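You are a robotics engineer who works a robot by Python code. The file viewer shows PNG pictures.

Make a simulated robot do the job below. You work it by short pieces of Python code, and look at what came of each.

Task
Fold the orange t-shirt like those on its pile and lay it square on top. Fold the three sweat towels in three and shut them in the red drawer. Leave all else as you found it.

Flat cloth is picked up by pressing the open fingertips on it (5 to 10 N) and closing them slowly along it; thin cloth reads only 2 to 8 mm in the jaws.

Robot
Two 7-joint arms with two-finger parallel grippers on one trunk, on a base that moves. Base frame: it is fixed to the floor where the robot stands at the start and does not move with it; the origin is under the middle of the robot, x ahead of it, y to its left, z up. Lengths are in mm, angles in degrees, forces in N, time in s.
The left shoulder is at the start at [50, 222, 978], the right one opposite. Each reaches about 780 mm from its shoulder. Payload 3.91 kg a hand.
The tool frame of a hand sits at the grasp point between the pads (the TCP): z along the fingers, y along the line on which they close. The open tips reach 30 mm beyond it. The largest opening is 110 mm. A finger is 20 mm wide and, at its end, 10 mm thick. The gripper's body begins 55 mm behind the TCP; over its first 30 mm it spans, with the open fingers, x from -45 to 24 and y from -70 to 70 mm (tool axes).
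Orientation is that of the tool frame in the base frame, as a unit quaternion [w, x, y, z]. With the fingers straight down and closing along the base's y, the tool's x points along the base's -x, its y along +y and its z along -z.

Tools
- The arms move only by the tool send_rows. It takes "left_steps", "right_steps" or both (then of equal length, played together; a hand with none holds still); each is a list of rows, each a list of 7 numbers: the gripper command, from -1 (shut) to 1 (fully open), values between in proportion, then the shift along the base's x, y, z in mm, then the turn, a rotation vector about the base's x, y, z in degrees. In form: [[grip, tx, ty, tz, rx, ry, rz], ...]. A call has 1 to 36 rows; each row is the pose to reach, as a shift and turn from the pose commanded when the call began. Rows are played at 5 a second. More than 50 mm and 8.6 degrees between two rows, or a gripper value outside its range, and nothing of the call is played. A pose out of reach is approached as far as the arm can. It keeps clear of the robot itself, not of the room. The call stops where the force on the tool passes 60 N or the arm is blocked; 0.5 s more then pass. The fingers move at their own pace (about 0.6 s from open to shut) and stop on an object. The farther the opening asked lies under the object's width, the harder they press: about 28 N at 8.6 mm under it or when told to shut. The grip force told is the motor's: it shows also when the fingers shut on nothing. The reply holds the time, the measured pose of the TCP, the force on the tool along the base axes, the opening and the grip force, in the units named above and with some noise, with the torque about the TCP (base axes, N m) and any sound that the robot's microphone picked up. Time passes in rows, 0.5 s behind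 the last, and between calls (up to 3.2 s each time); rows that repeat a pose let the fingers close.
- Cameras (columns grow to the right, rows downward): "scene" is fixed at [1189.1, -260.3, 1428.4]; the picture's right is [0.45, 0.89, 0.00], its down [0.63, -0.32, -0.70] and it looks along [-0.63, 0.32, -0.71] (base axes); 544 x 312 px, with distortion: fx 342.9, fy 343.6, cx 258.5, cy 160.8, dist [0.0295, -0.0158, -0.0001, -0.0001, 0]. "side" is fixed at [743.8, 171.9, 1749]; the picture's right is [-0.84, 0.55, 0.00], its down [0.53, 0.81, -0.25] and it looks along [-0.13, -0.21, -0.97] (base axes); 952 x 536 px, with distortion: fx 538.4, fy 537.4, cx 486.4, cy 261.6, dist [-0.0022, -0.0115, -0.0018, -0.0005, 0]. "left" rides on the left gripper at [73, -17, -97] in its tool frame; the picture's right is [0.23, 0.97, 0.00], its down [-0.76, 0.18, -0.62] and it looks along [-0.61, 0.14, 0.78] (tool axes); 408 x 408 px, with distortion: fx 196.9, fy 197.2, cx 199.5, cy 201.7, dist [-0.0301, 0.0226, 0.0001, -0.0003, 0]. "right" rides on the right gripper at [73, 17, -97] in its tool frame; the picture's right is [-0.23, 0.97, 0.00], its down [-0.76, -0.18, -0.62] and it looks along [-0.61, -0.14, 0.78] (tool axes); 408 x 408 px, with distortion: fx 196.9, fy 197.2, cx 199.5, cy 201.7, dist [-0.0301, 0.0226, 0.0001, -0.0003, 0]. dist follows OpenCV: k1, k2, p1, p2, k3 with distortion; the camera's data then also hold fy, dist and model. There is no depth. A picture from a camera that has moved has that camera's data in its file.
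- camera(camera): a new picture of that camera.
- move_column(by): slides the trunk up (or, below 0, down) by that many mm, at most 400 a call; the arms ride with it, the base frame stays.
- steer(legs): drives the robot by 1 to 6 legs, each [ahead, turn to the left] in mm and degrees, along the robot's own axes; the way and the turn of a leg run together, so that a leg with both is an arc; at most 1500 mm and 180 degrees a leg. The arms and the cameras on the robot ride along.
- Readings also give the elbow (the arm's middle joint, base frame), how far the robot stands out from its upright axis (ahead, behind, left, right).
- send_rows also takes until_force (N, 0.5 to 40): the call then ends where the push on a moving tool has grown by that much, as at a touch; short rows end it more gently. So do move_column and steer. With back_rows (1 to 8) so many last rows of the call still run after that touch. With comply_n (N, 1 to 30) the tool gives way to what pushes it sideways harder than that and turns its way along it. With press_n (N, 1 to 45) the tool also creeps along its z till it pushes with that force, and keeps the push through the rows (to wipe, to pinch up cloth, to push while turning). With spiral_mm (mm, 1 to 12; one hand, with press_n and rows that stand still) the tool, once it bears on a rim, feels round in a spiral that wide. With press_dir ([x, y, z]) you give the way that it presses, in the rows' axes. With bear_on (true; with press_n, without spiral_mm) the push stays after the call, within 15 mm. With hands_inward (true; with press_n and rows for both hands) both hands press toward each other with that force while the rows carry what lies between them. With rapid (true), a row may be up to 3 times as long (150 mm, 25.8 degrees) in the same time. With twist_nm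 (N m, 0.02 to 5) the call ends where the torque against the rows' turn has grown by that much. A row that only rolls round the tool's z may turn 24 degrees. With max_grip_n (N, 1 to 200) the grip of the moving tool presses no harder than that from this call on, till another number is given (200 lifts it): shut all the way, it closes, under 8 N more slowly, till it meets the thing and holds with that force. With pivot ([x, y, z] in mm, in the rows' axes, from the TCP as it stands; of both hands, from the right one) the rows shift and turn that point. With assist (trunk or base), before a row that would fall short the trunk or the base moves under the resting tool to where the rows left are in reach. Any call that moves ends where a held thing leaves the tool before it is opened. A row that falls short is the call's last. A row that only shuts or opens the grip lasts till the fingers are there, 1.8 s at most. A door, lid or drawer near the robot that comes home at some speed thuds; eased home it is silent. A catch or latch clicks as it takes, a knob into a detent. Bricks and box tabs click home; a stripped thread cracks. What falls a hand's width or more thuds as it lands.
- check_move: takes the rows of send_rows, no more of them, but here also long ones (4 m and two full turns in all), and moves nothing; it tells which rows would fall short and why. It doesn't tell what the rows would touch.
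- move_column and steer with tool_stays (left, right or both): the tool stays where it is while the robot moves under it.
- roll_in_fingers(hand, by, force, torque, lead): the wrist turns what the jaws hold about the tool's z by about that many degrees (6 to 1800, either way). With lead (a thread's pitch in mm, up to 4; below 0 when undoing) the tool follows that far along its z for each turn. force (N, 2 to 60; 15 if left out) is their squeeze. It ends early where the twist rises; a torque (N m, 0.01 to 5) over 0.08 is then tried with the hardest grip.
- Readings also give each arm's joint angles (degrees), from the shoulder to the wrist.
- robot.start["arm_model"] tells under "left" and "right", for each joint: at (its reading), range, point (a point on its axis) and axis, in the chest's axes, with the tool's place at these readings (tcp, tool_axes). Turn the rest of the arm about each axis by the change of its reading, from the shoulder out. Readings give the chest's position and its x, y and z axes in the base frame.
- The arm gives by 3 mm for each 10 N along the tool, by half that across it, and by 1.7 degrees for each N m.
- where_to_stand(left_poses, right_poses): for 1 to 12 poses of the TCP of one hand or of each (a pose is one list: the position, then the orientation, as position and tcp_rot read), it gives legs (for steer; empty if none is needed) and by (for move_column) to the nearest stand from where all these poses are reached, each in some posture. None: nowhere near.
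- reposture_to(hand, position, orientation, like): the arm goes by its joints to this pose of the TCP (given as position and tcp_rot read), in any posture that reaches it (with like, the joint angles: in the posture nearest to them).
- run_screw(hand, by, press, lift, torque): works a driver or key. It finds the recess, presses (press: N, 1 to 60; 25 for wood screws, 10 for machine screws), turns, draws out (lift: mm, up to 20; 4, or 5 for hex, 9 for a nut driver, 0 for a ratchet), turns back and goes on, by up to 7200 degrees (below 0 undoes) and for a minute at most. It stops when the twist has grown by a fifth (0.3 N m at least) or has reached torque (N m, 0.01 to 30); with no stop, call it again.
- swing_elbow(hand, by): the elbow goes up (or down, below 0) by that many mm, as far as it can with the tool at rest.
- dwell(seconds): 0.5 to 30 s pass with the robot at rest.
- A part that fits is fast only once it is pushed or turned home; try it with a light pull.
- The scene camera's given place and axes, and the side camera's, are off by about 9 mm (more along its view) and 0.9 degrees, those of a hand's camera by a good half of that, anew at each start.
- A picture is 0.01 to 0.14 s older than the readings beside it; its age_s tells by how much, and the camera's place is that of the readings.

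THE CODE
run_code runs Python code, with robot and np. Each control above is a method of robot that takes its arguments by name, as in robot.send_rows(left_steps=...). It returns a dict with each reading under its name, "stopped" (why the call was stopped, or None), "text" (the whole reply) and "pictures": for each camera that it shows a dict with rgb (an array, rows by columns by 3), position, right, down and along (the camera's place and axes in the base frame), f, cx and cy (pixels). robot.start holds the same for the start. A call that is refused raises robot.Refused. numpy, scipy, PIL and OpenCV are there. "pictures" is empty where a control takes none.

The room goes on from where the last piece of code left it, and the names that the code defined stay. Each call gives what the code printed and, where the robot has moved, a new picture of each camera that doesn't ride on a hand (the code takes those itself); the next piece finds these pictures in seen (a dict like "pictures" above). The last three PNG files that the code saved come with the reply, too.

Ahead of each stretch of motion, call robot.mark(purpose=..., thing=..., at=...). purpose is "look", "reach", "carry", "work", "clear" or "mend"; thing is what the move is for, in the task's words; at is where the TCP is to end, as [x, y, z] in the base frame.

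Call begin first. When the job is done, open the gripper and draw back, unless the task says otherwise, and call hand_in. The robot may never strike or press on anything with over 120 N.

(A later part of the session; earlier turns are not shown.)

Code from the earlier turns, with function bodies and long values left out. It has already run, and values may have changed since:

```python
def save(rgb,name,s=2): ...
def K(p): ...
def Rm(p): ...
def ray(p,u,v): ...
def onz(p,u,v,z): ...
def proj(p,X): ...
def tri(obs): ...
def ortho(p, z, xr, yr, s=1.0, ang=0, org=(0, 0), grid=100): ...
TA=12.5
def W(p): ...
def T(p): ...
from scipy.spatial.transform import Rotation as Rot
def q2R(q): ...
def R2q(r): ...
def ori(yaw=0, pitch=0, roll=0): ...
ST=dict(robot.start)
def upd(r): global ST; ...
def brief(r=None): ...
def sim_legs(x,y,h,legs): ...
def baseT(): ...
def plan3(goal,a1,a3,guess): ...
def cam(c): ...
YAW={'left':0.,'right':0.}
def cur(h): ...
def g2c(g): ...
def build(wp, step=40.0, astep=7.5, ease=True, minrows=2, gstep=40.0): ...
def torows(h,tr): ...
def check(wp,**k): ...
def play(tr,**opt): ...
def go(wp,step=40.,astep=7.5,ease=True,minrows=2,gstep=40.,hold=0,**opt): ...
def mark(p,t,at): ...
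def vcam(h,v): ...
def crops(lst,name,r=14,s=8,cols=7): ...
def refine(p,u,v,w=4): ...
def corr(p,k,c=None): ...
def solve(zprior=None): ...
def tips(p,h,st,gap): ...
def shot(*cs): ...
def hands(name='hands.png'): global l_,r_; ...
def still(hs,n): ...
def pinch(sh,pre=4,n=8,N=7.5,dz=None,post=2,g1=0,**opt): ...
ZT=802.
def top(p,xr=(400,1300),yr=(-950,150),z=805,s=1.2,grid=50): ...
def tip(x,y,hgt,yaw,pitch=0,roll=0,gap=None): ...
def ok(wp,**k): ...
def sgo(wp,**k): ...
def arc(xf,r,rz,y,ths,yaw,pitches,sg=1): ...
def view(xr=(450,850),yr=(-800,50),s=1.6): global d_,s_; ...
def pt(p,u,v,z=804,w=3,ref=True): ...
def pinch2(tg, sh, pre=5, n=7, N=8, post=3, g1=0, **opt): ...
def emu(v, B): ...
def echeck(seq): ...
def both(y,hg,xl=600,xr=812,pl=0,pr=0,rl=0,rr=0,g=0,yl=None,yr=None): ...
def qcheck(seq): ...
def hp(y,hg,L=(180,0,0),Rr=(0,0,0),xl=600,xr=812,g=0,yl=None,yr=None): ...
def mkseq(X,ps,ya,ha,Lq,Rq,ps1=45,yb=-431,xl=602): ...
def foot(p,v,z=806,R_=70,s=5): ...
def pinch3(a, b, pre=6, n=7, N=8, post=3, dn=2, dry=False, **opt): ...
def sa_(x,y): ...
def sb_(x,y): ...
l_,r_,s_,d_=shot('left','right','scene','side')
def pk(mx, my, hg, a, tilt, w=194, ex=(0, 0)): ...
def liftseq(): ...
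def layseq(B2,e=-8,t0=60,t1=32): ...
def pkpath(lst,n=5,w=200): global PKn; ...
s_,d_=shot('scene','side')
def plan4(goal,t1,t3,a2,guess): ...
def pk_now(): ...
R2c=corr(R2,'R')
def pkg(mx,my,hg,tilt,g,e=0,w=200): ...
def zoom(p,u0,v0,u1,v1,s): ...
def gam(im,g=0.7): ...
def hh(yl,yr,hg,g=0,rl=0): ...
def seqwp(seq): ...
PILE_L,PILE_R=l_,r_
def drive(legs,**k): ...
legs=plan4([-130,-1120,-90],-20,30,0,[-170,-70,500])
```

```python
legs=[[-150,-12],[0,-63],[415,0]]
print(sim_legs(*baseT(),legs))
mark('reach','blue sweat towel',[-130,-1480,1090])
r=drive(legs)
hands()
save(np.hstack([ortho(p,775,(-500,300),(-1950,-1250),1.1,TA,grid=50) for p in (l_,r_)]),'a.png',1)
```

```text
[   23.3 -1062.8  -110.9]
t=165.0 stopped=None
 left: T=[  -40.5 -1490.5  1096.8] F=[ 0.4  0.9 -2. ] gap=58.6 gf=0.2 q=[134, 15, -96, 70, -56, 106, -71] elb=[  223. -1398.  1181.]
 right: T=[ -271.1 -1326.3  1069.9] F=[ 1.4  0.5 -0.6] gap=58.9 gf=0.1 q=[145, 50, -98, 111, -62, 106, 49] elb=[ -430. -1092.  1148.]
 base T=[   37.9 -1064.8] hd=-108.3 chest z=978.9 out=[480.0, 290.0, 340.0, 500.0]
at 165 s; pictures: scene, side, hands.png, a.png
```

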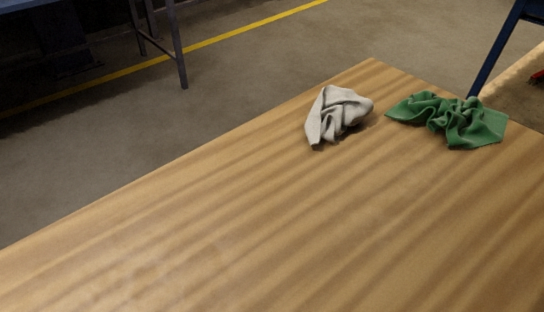

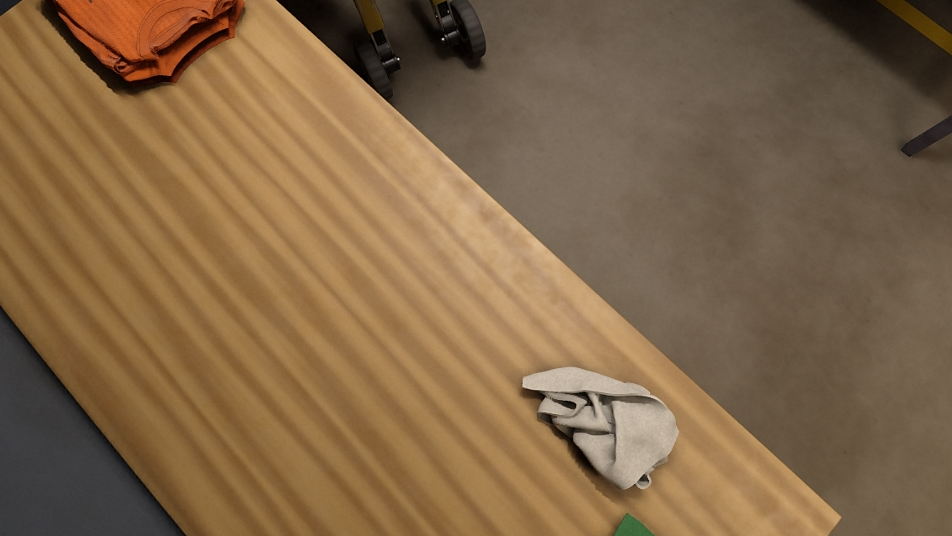

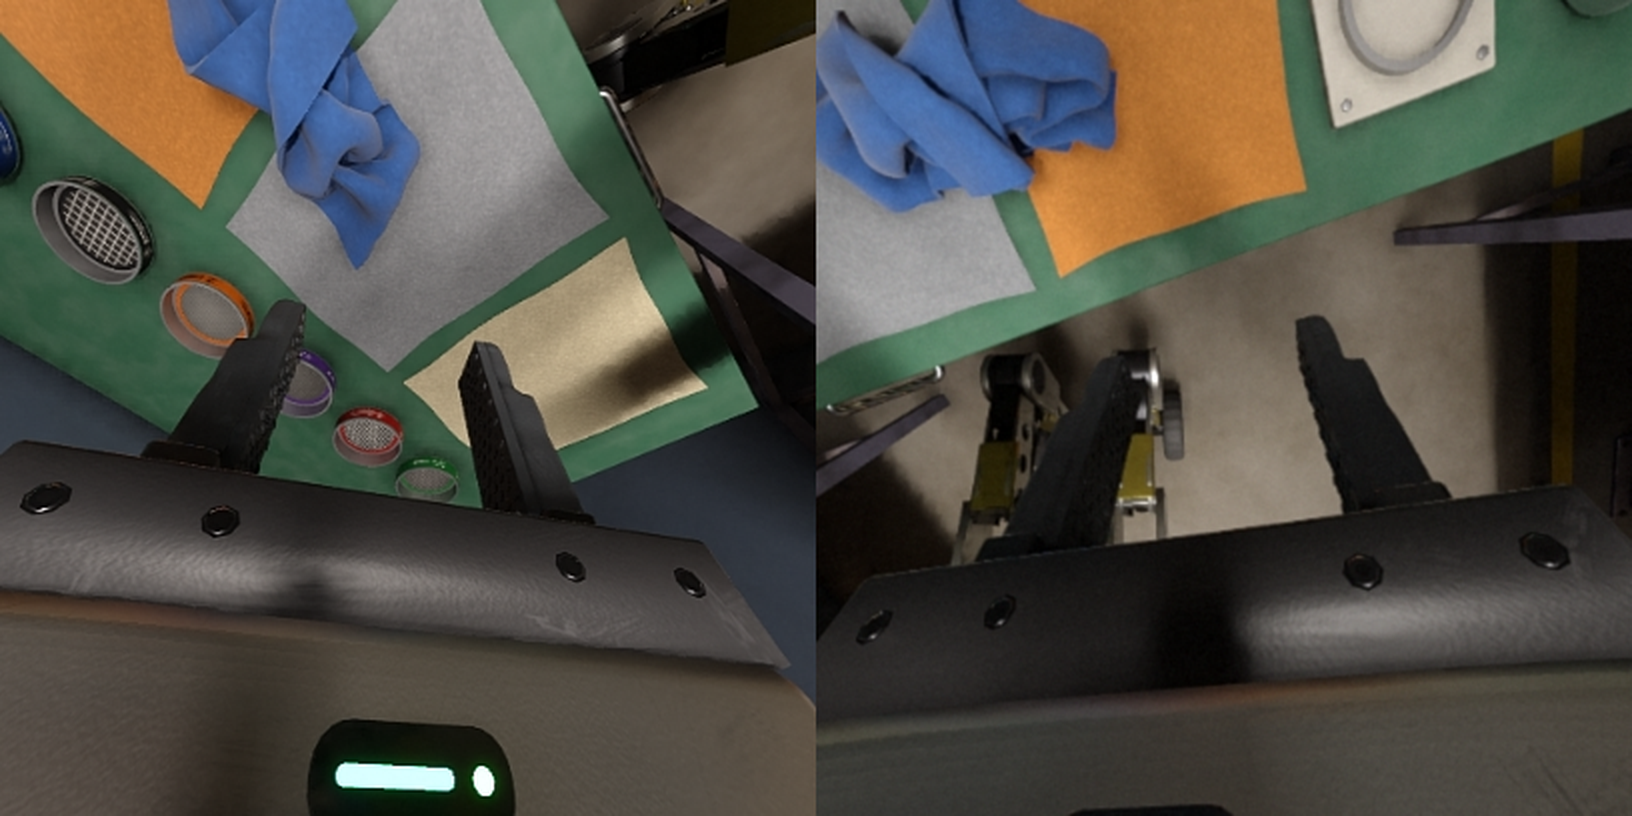

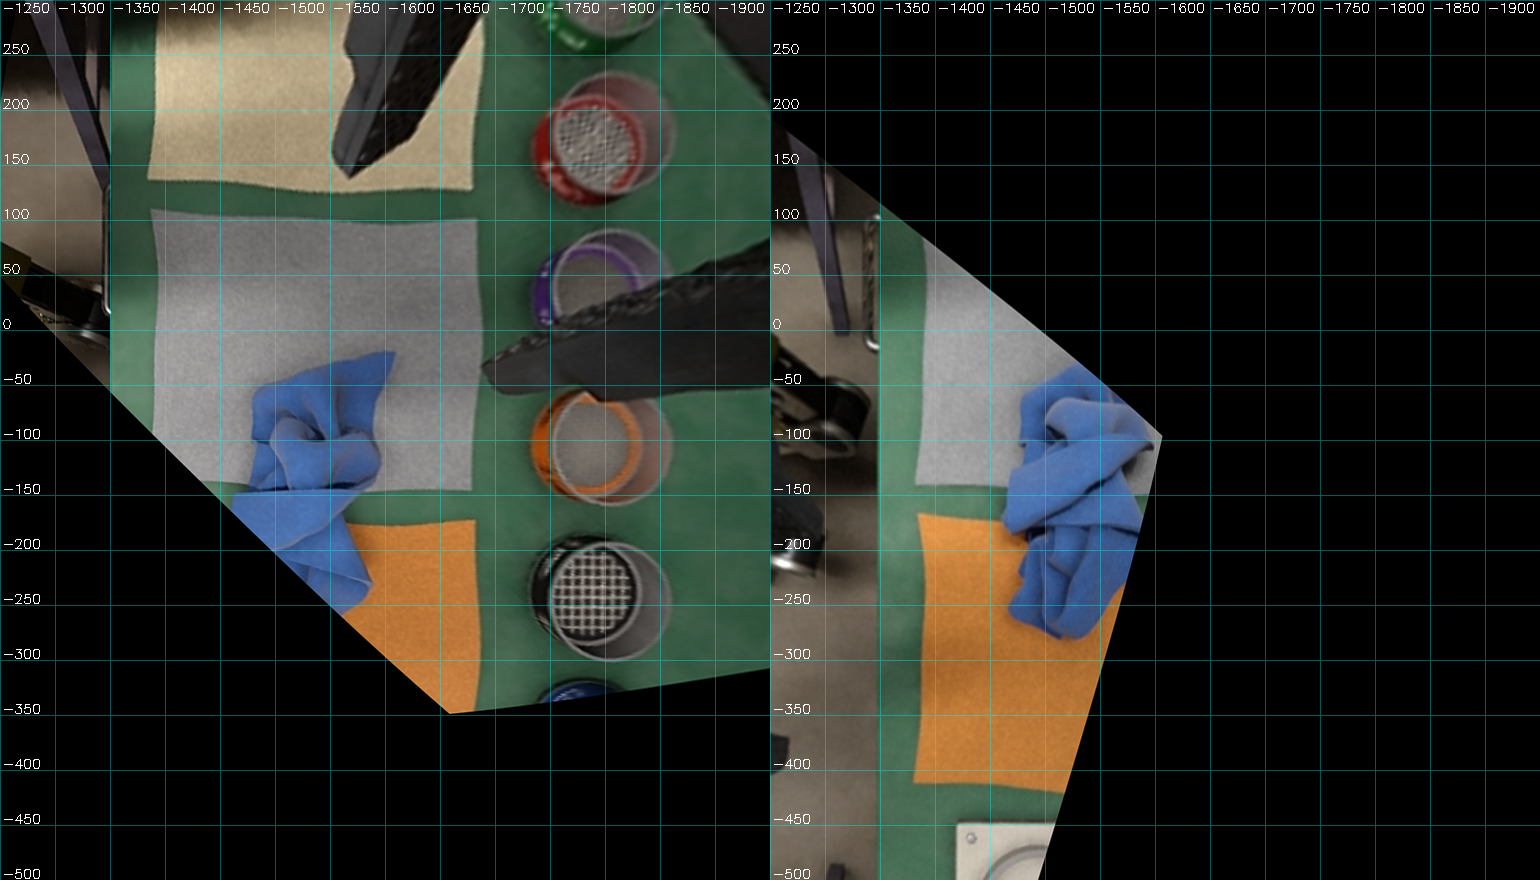

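```python
BL,BR=l_,r_
for a,b_ in [((340,196),(304,108.5)),((333,187),(313,119)),((290,91),(353.5,194))]:
    X,e=tri([(PILE_R,*a),(BL,*b_)]);print(T(X),e)
def tipz(x,y,z,*a): return tip(x,y,z-ZT,*a)
wp={'left':[tipz(-40,-1560,900,-48,0,0,58),tipz(-36,-1590,812,-44,0,0,58)]}
mark('reach','blue sweat towel',wp['left'][-1])
r=sgo(wp)
l_=shot('left');save(l_['rgb'],'hands.png',2.5)
```

```text
[  114.8 -1383.2   763. ] [2.9, 2.9]
[  146.9 -1378.8   760.8] [3.0, 3.0]
[  394.5 -1384.1   764.8] [3.8, 3.8]
8 rows: every row is in reach
t=167.7 stopped=None
 left: T=[  -36.3 -1590.2   843. ] F=[-0.3 -1.2 -1.2] gap=58.6 gf=0.1 q=[108, 19, -109, 73, -70, 83, -66] elb=[  222. -1466.  1062.]
 right: T=[ -271.2 -1326.5  1069.9] F=[ 1.1  0.9 -0.9] gap=58.9 gf=0.0 q=[145, 50, -98, 111, -62, 106, 49] elb=[ -430. -1092.  1148.]
 base T=[   37.8 -1065.2] hd=-108.3 chest z=978.9 out=[580.0, 290.0, 370.0, 500.0]
at 168 s; pictures: scene, side, hands.png
```

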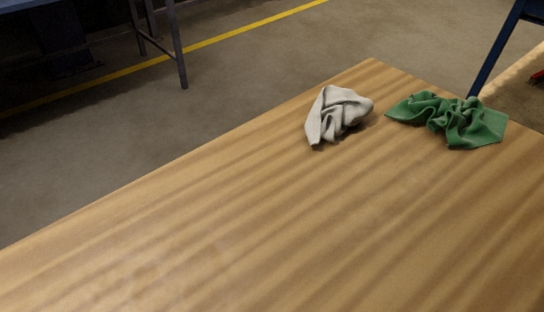

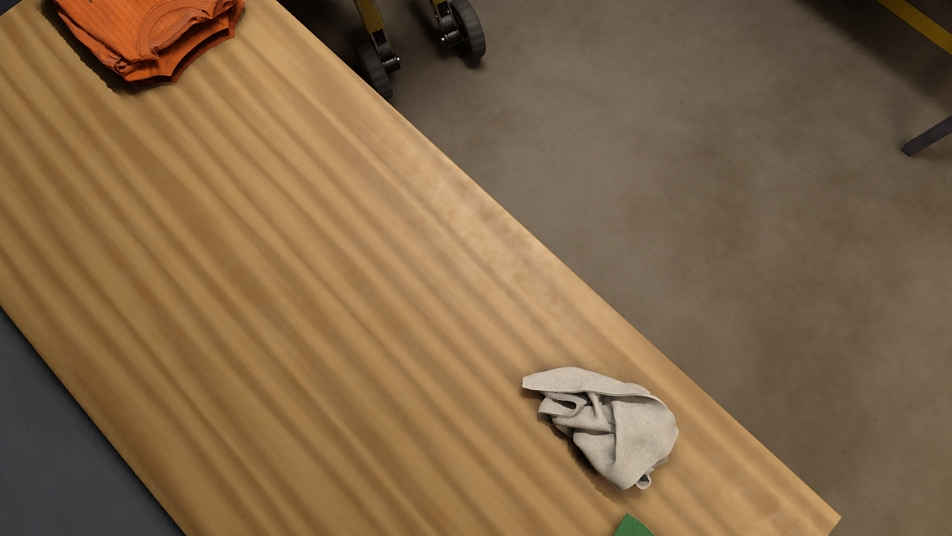

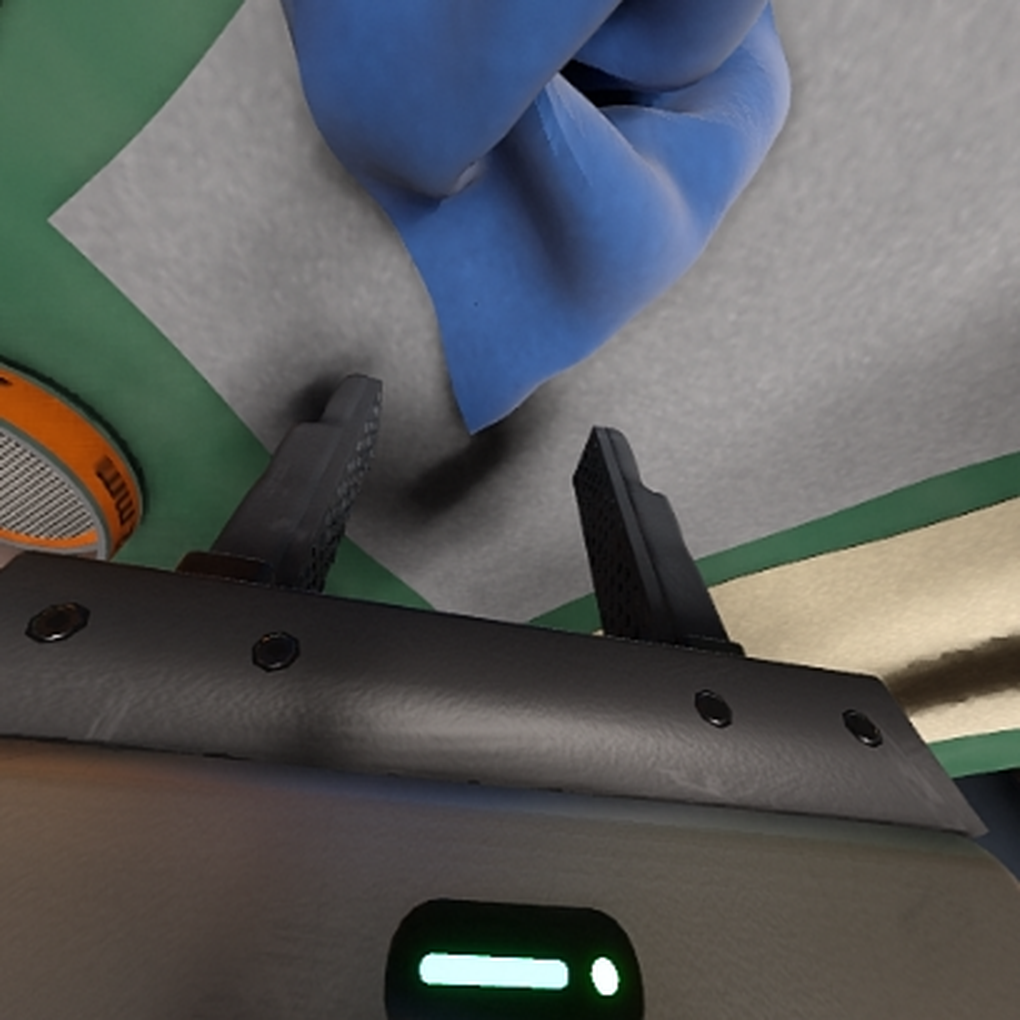

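```python
X,e=tri([(BL,179,134),(l_,471/2.5-.3,435/2.5-.3)]);print('tip',T(X),e)
X,e=tri([(BL,113,113.5),(l_,48/2.5-.3,220/2.5-.3)]);print('sheet',T(X),e)
v=tipz(-37,-1592,768,-42,0,0,64)
save(np.hstack([foot(l_,v,768,90,4),foot(BL,v,768,90,4)]),'a.png',1)
```

```text
tip [  -18.1 -1607.5   774. ] [0.8, 0.8]
sheet [ -145.  -1679.7   770.9] [0.9, 0.9]
at 168 s; pictures: a.png
```

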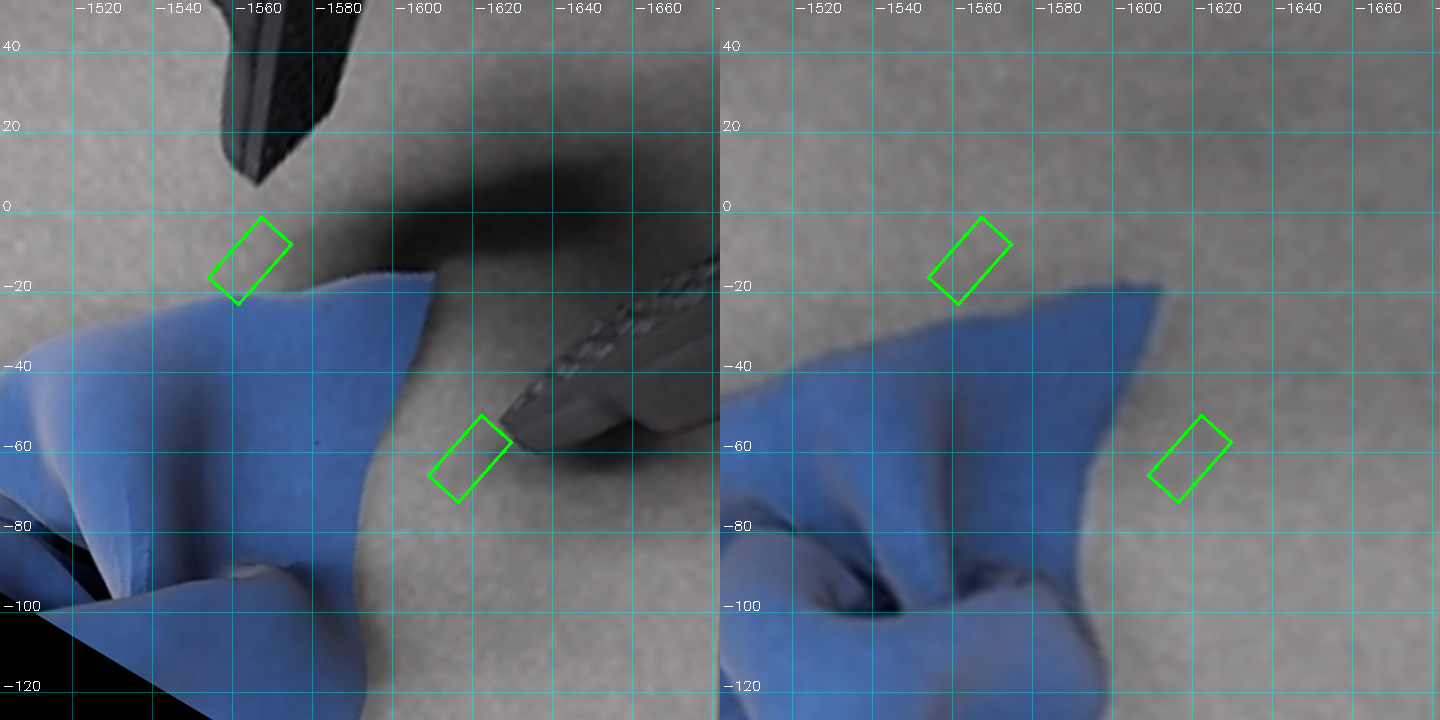

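```python
v=tipz(-34,-1592,776,-41,0,0,58)
mark('reach','blue sweat towel',v)
r=sgo({'left':[v]},step=20)
r=go({'left':[tipz(-34,-1592,760,-41,0,0,58)]},step=2,ease=False,until_force=5)
l_=shot('left');save(l_['rgb'],'hands.png',2)
```

```text
3 rows: every row is in reach
t=168.7 stopped=None
 left: T=[  -34.  -1592.3   806. ] F=[-0.5  0.8 -0.1] gap=58.6 gf=0.0 q=[105, 19, -112, 74, -71, 78, -63] elb=[  222. -1470.  1048.]
 right: T=[ -271.2 -1326.5  1070. ] F=[ 1.   0.9 -0.7] gap=58.9 gf=0.0 q=[145, 50, -98, 111, -62, 106, 49] elb=[ -430. -1092.  1148.]
 base T=[   37.8 -1065.2] hd=-108.3 chest z=979.1 out=[590.0, 290.0, 370.0, 500.0]
t=170.8 stopped=None
 left: T=[  -33.8 -1591.6   789.9] F=[-0.6 -0.1 -1.2] gap=58.6 gf=0.0 q=[104, 19, -113, 74, -72, 77, -62] elb=[  222. -1471.  1040.]
 right: T=[ -271.2 -1326.5  1070. ] F=[ 1.2  0.8 -0.8] gap=58.9 gf=0.1 q=[145, 50, -98, 111, -62, 106, 49] elb=[ -430. -1092.  1148.]
 base T=[   37.8 -1065.2] hd=-108.3 chest z=979.1 out=[590.0, 290.0, 370.0, 500.0]
at 171 s; pictures: scene, side, hands.png
```

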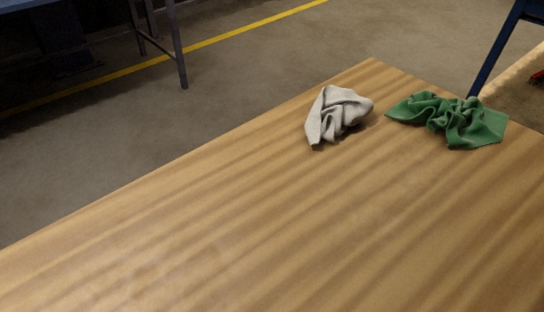

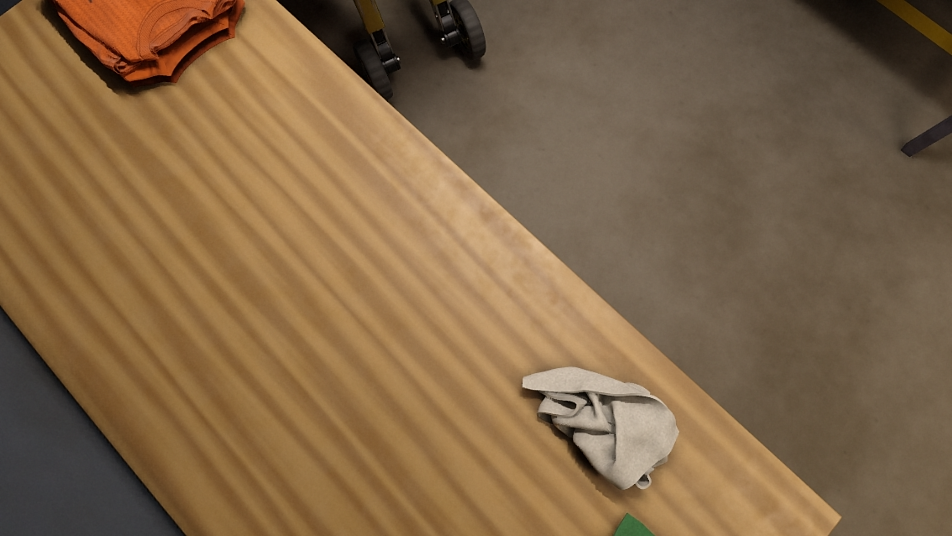

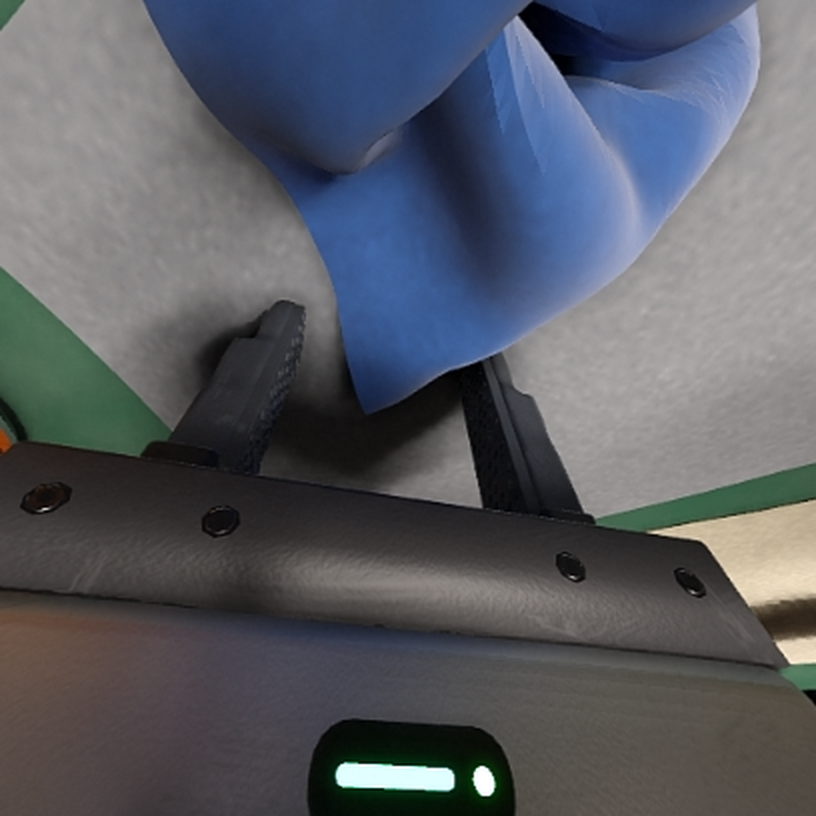

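```python
mark('work','blue sweat towel',cur('left'))
r=go({'left':[[None]*6+[0]]},gstep=10,ease=False,hold=3)
l_=shot('left');save(l_['rgb'],'hands.png',2)
```

```text
t=173.3 stopped=None
 left: T=[  -33.8 -1591.6   789.8] F=[-0.7 -0.2 -1.2] gap=5.3 gf=16.3 q=[104, 19, -113, 74, -72, 77, -62] elb=[  222. -1471.  1040.]
 right: T=[ -271.2 -1326.5  1070. ] F=[ 1.   0.7 -0.7] gap=58.9 gf=0.2 q=[145, 50, -98, 111, -62, 106, 49] elb=[ -430. -1092.  1148.]
 base T=[   37.8 -1065.2] hd=-108.3 chest z=979.1 out=[590.0, 290.0, 370.0, 500.0]
at 173 s; pictures: scene, side, hands.png
```

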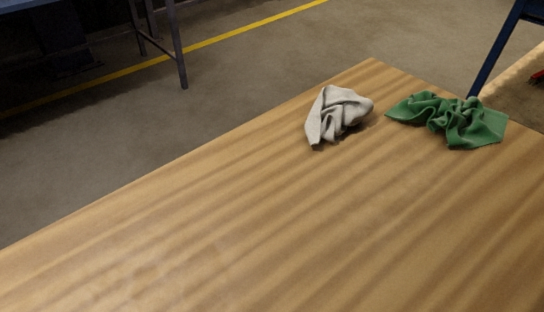

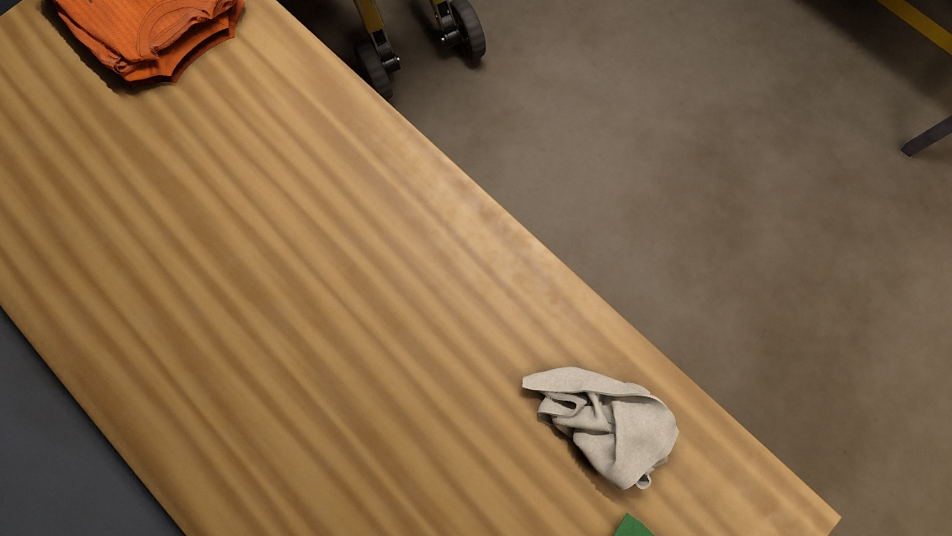

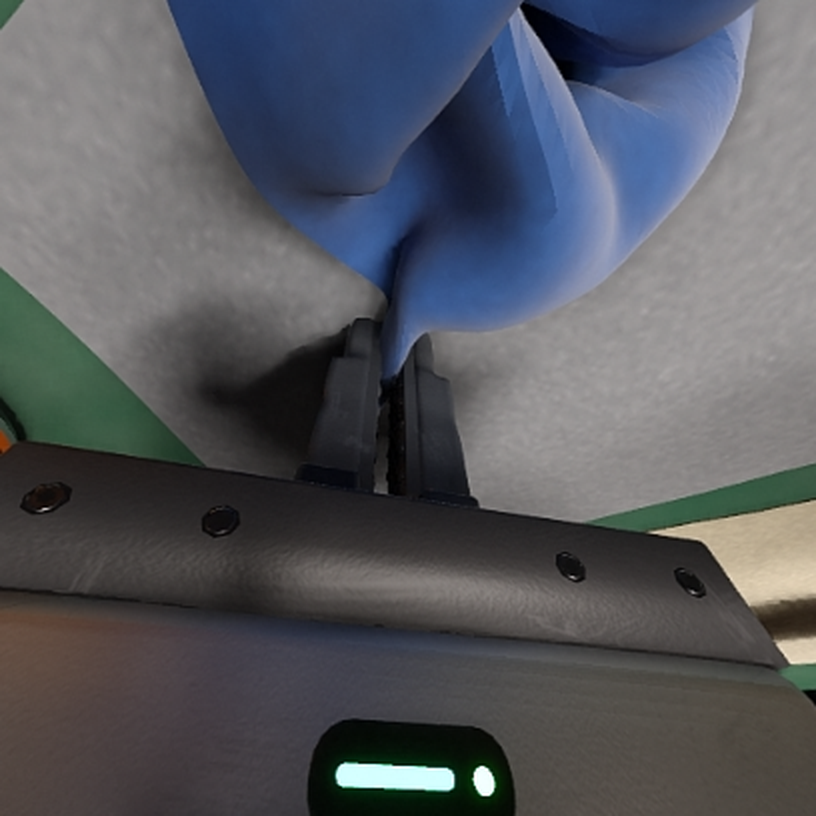

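```python
def rb(f,l,z,yaw,pitch=0,roll=0,gap=None,B=None):
    # fingertip pose in the robot's own frame -> table-frame pose
    B=baseT() if B is None else B
    Rz=Rot.from_euler('z',B[2],degrees=True);p=Rz.apply([f,l,0])+[B[0],B[1],0]
    r=Rz*Rot.from_euler('x',roll,degrees=True)*Rot.from_euler('y',-pitch,degrees=True)*Rot.from_euler('z',yaw,degrees=True)
    ro,pi,ya=r.as_euler('XYZ',degrees=True);ya+=360*np.round((yaw+B[2]-ya)/360)
    return tipz(p[0],p[1],z,ya,-pi,ro,gap)
def tipnow(h): return T(np.array(ST[h+'_position'])+q2R(ST[h+'_tcp_rot']).apply([0,0,30]))
def inrb(p):
    B=baseT();return Rot.from_euler('z',-B[2],degrees=True).apply(np.array(p)-[B[0],B[1],0])
print(inrb(tipnow('left')),inrb([-150,-1525,780]))
wp={'left':[rb(515,80,830,68,3),rb(490,20,1000,76,22),rb(480,10,1200,85,48)]}
mark('carry','blue sweat towel',wp['left'][-1])
r=sgo(wp,step=34)
hands()
```

```text
[522.2  97.2 759.8] [495.5 -34.  780. ]
15 rows: every row is in reach
t=177.3 stopped=None
 left: T=[  -96.8 -1503.1  1219.4] F=[-0.4  0.1 -4.9] gap=5.3 gf=17.0 q=[150, 8, -99, 70, -77, 87, -36] elb=[  209. -1333.  1233.]
 right: T=[ -271.3 -1326.5  1069.9] F=[ 1.9  0.2 -1.2] gap=58.9 gf=0.1 q=[145, 50, -98, 111, -62, 106, 49] elb=[ -430. -1092.  1147.]
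 base T=[   37.8 -1065.2] hd=-108.3 chest z=978.4 out=[490.0, 290.0, 310.0, 500.0]
at 178 s; pictures: scene, side, hands.png
```

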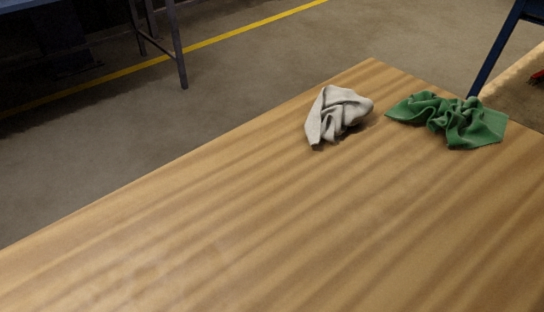

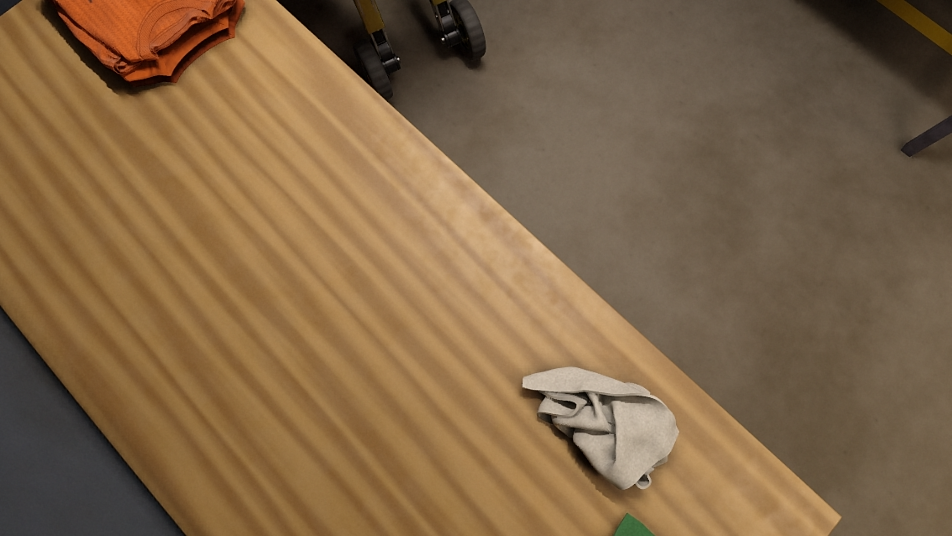

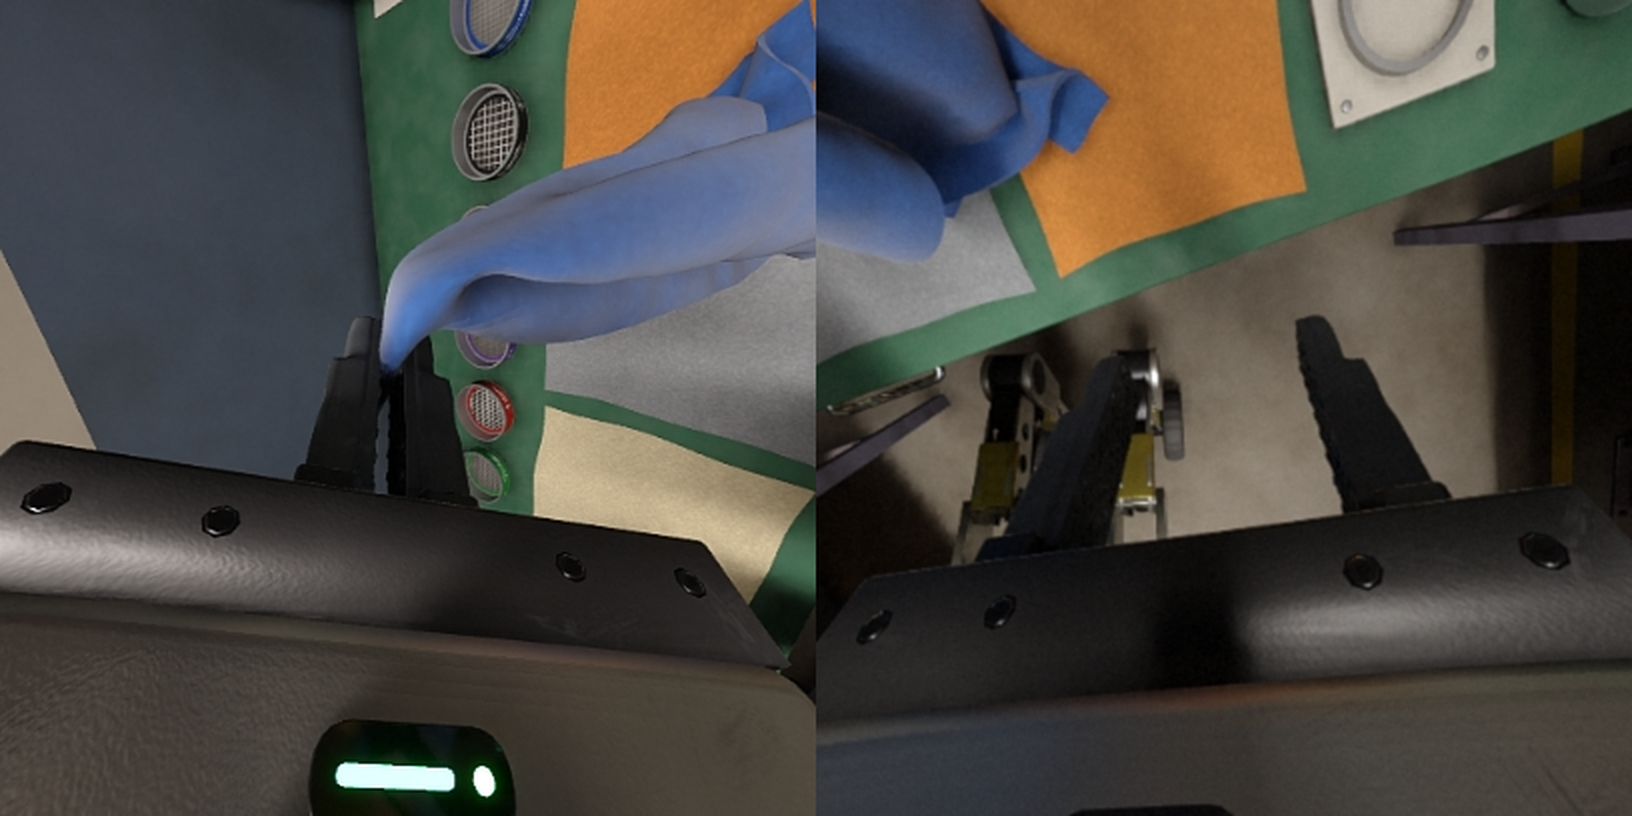

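```python
import inspect
brief()
hands()
```

```text
t=177.3 stopped=None
 left: T=[  -96.8 -1503.1  1219.4] F=[-0.4  0.1 -4.9] gap=5.3 gf=17.0 q=[150, 8, -99, 70, -77, 87, -36] elb=[  209. -1333.  1233.]
 right: T=[ -271.3 -1326.5  1069.9] F=[ 1.9  0.2 -1.2] gap=58.9 gf=0.1 q=[145, 50, -98, 111, -62, 106, 49] elb=[ -430. -1092.  1147.]
 base T=[   37.8 -1065.2] hd=-108.3 chest z=978.4 out=[490.0, 290.0, 310.0, 500.0]
at 179 s; pictures: hands.png
```

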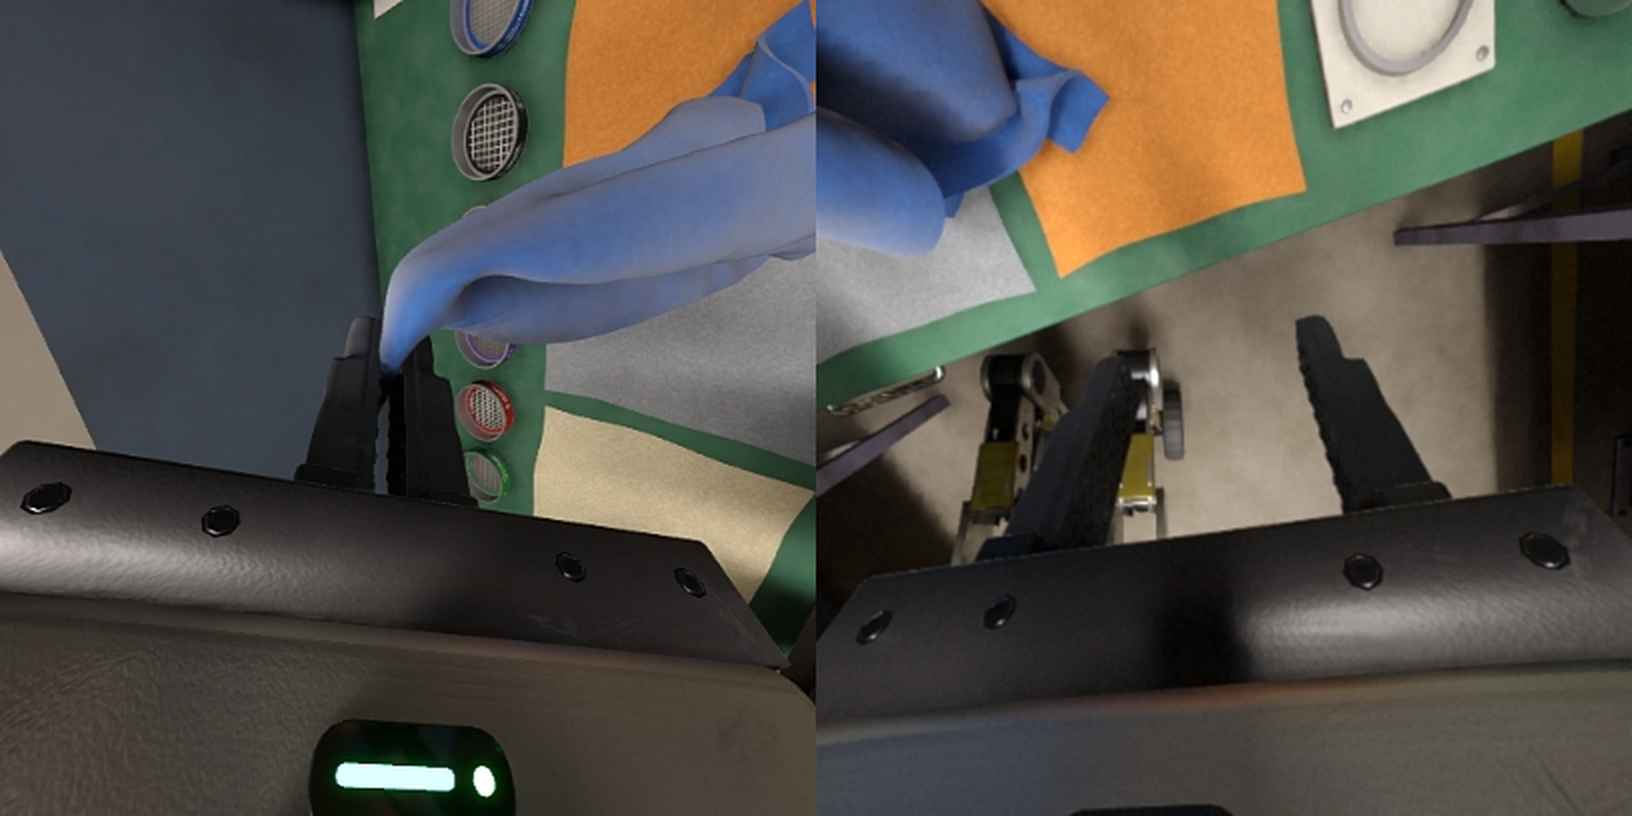

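```python
p=cur('left').copy();p[2]+=250
mark('carry','blue sweat towel',p)
r=upd(robot.move_column(by=250));brief()
view(xr=(-400,1300),yr=(-1300,600),s=0.6)
save(s_['rgb'],'scene.png',2)
```

```text
t=182.3 stopped=None
 left: T=[  -96.3 -1503.5  1468.7] F=[ 0.1  0.8 -4.4] gap=5.3 gf=16.6 q=[149, 9, -99, 70, -77, 87, -36] elb=[  210. -1334.  1483.]
 right: T=[ -271.4 -1326.7  1319.4] F=[ 1.   1.5 -0.9] gap=58.9 gf=0.1 q=[145, 50, -98, 111, -62, 106, 49] elb=[ -430. -1092.  1397.]
 base T=[   39.1 -1060.3] hd=-107.9 chest z=1228.6 out=[490.0, 290.0, 310.0, 500.0]
at 184 s; pictures: scene, side, hands.png, scene.png
```

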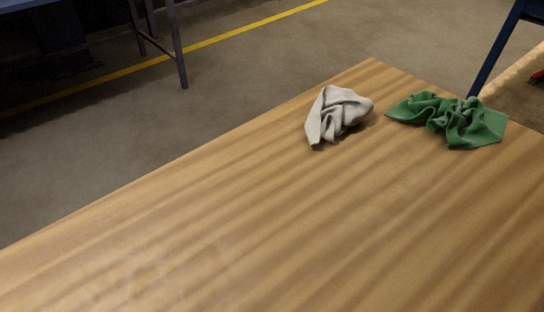

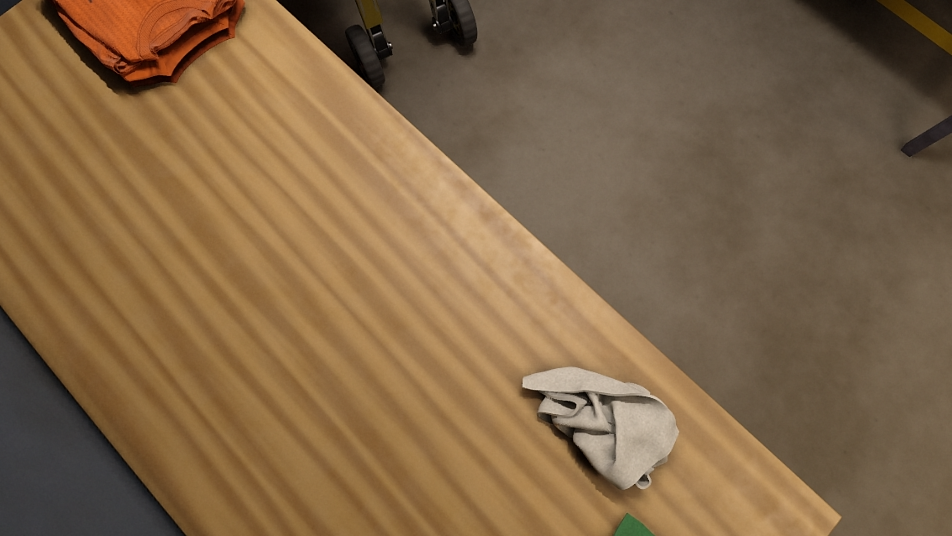

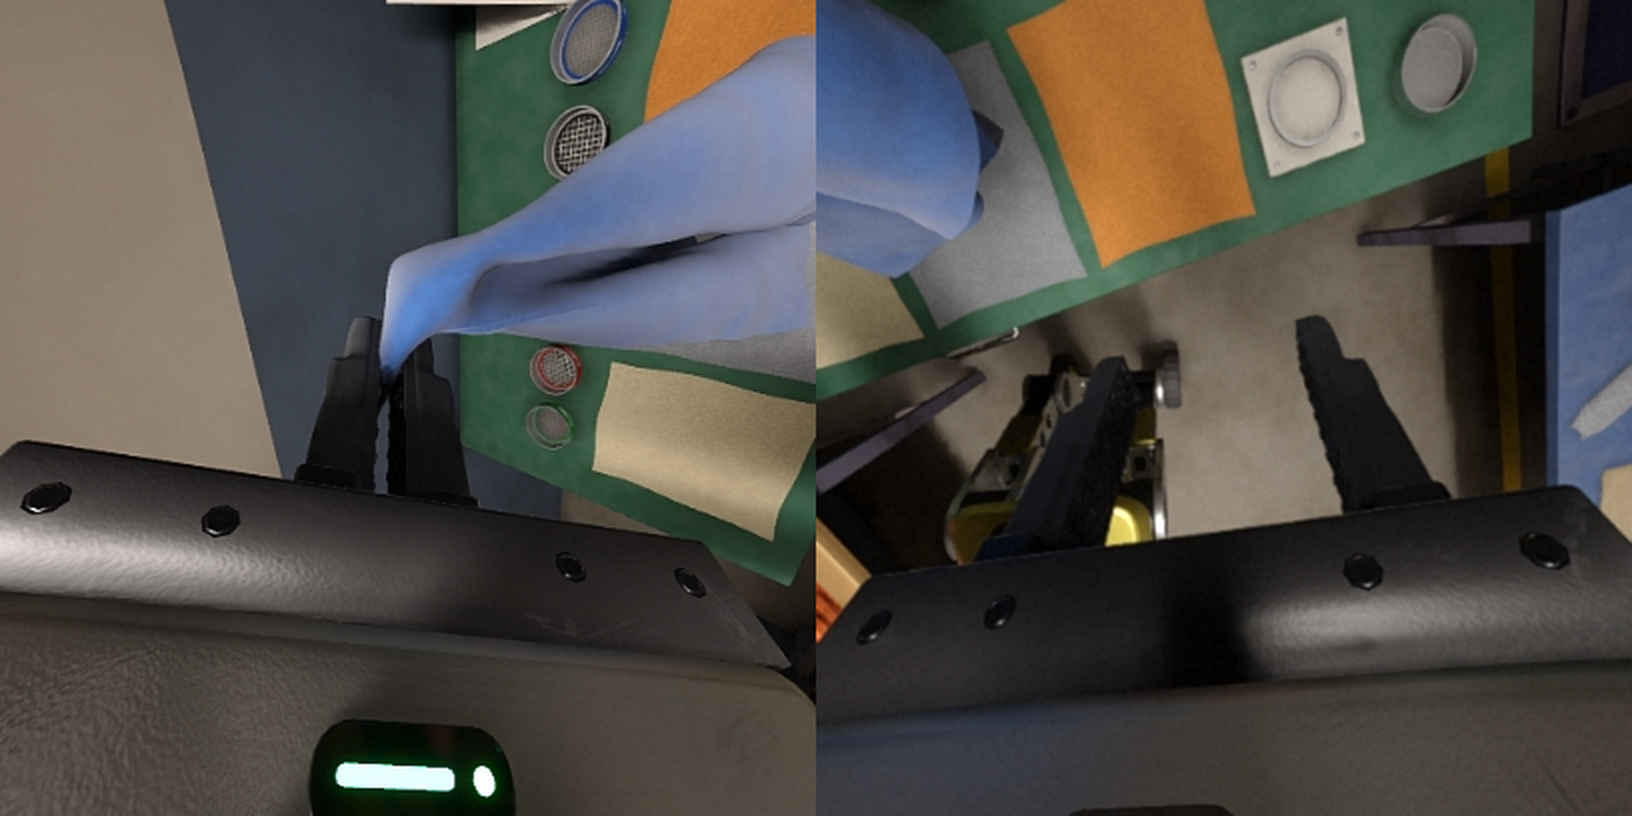

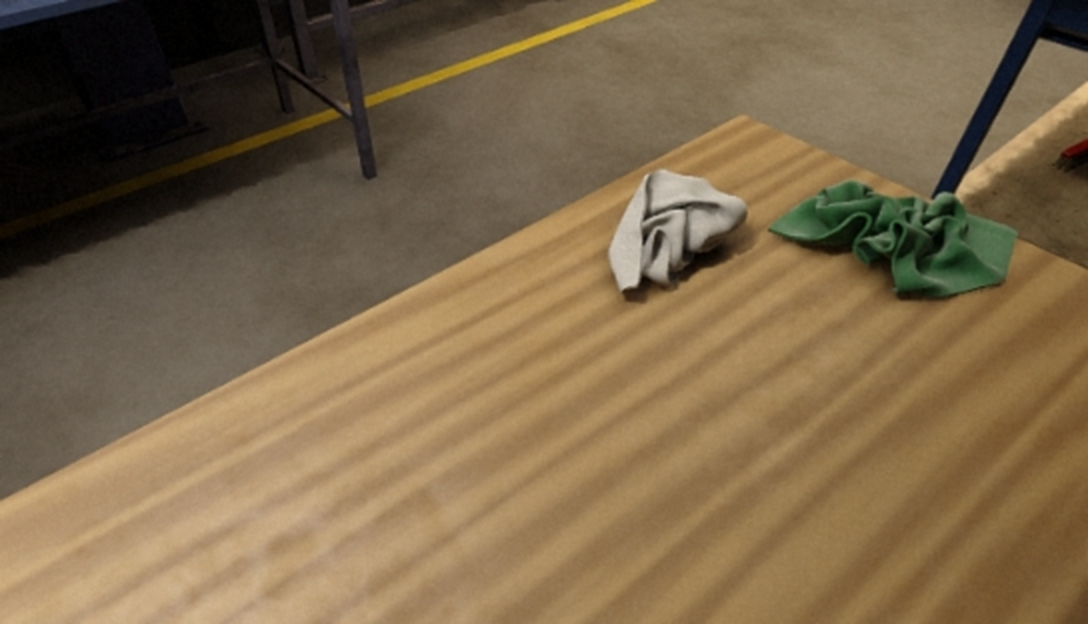

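```python
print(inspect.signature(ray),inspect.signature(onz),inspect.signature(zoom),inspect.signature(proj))
tp=tipnow('left');print(tp)
for (u,v) in [(93,65),(83,105),(84,80)]:
    print([ (z,np.round(onz(r_,u,v,z)[:2])) for z in (760,820,880,940,1000,1100)])
save(np.hstack([zoom(r_,0,0,140,160,5),zoom(r_,330,100,408,260,5)]),'z.png',1)
```

```text
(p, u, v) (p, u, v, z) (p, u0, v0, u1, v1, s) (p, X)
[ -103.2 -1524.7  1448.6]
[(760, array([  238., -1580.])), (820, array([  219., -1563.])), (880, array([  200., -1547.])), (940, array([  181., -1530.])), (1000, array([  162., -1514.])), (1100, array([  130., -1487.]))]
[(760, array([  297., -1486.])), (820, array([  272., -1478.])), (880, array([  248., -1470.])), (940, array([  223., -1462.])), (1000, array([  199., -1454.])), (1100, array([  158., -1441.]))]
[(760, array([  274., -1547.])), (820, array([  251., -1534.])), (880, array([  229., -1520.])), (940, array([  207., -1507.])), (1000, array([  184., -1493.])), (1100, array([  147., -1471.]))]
at 184 s; pictures: z.png
```

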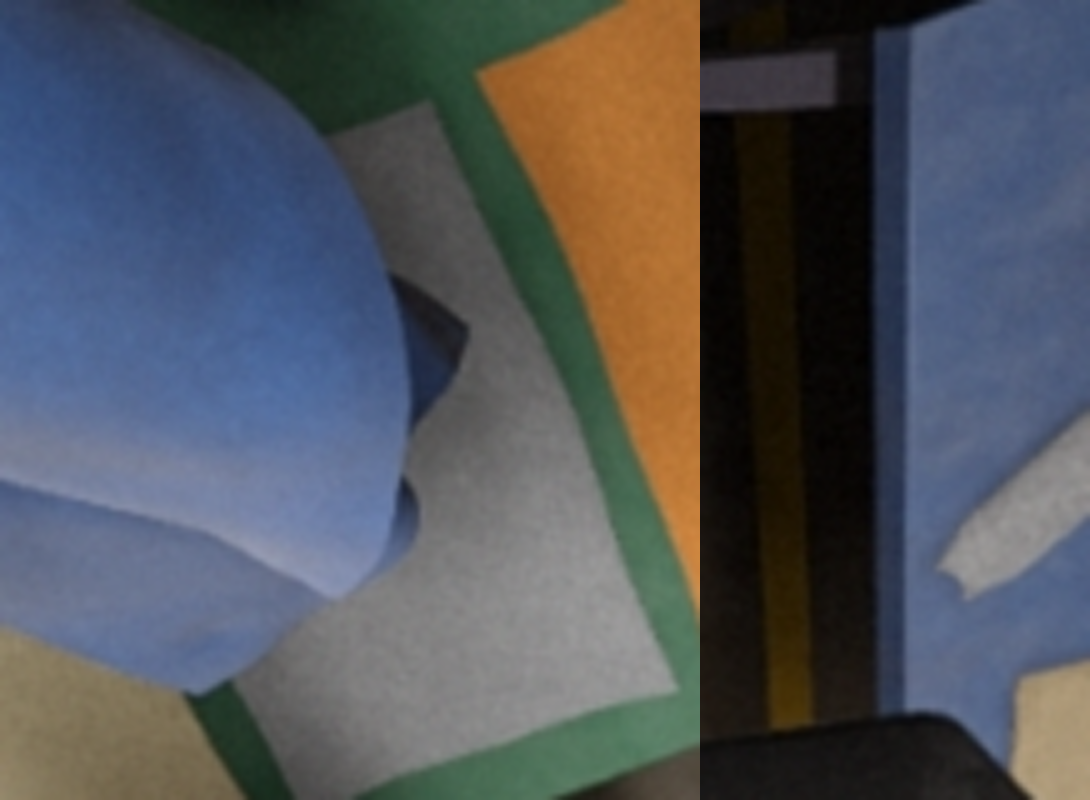

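```python
from scipy.optimize import least_squares
B=baseT()
def f(v): return (sim_legs(*B,[[v[0],v[1]],[v[2],-B[2]-v[1]]])[:2]-[275,-330]).tolist()+[(v[1]-50)*0.5]
v=least_squares(f,[-880,45,350]).x;legs=[[float(v[0]),float(v[1])],[float(v[2]),float(-B[2]-v[1])]]
print(legs,sim_legs(*B,legs[:1]),sim_legs(*B,legs))
mark('carry','blue sweat towel',[735,-320,1468])
r=drive(legs)
view(xr=(450,1100),yr=(-800,200),s=1.2)
```

```text
[[-961.8485313344509, 50.0], [418.72963253968345, 57.900000000000006]] [ -76.  -135.8  -57.9] [ 275. -330.    0.]
t=191.5 stopped=None
 left: T=[ 746.5 -351.2 1469.5] F=[-1.6  0.9 -4.6] gap=4.7 gf=28.3 q=[149, 9, -99, 70, -77, 87, -35] elb=[ 491. -111. 1483.]
 right: T=[ 632.1 -571.4 1319.9] F=[-0.9 -0.4 -0.4] gap=58.9 gf=0.1 q=[145, 50, -98, 111, -62, 106, 49] elb=[ 457. -795. 1397.]
 base T=[ 284.4 -363.2] hd=0.1 chest z=1228.6 out=[490.0, 290.0, 310.0, 500.0]
at 193 s; pictures: scene, side, hands.png, top.png
```

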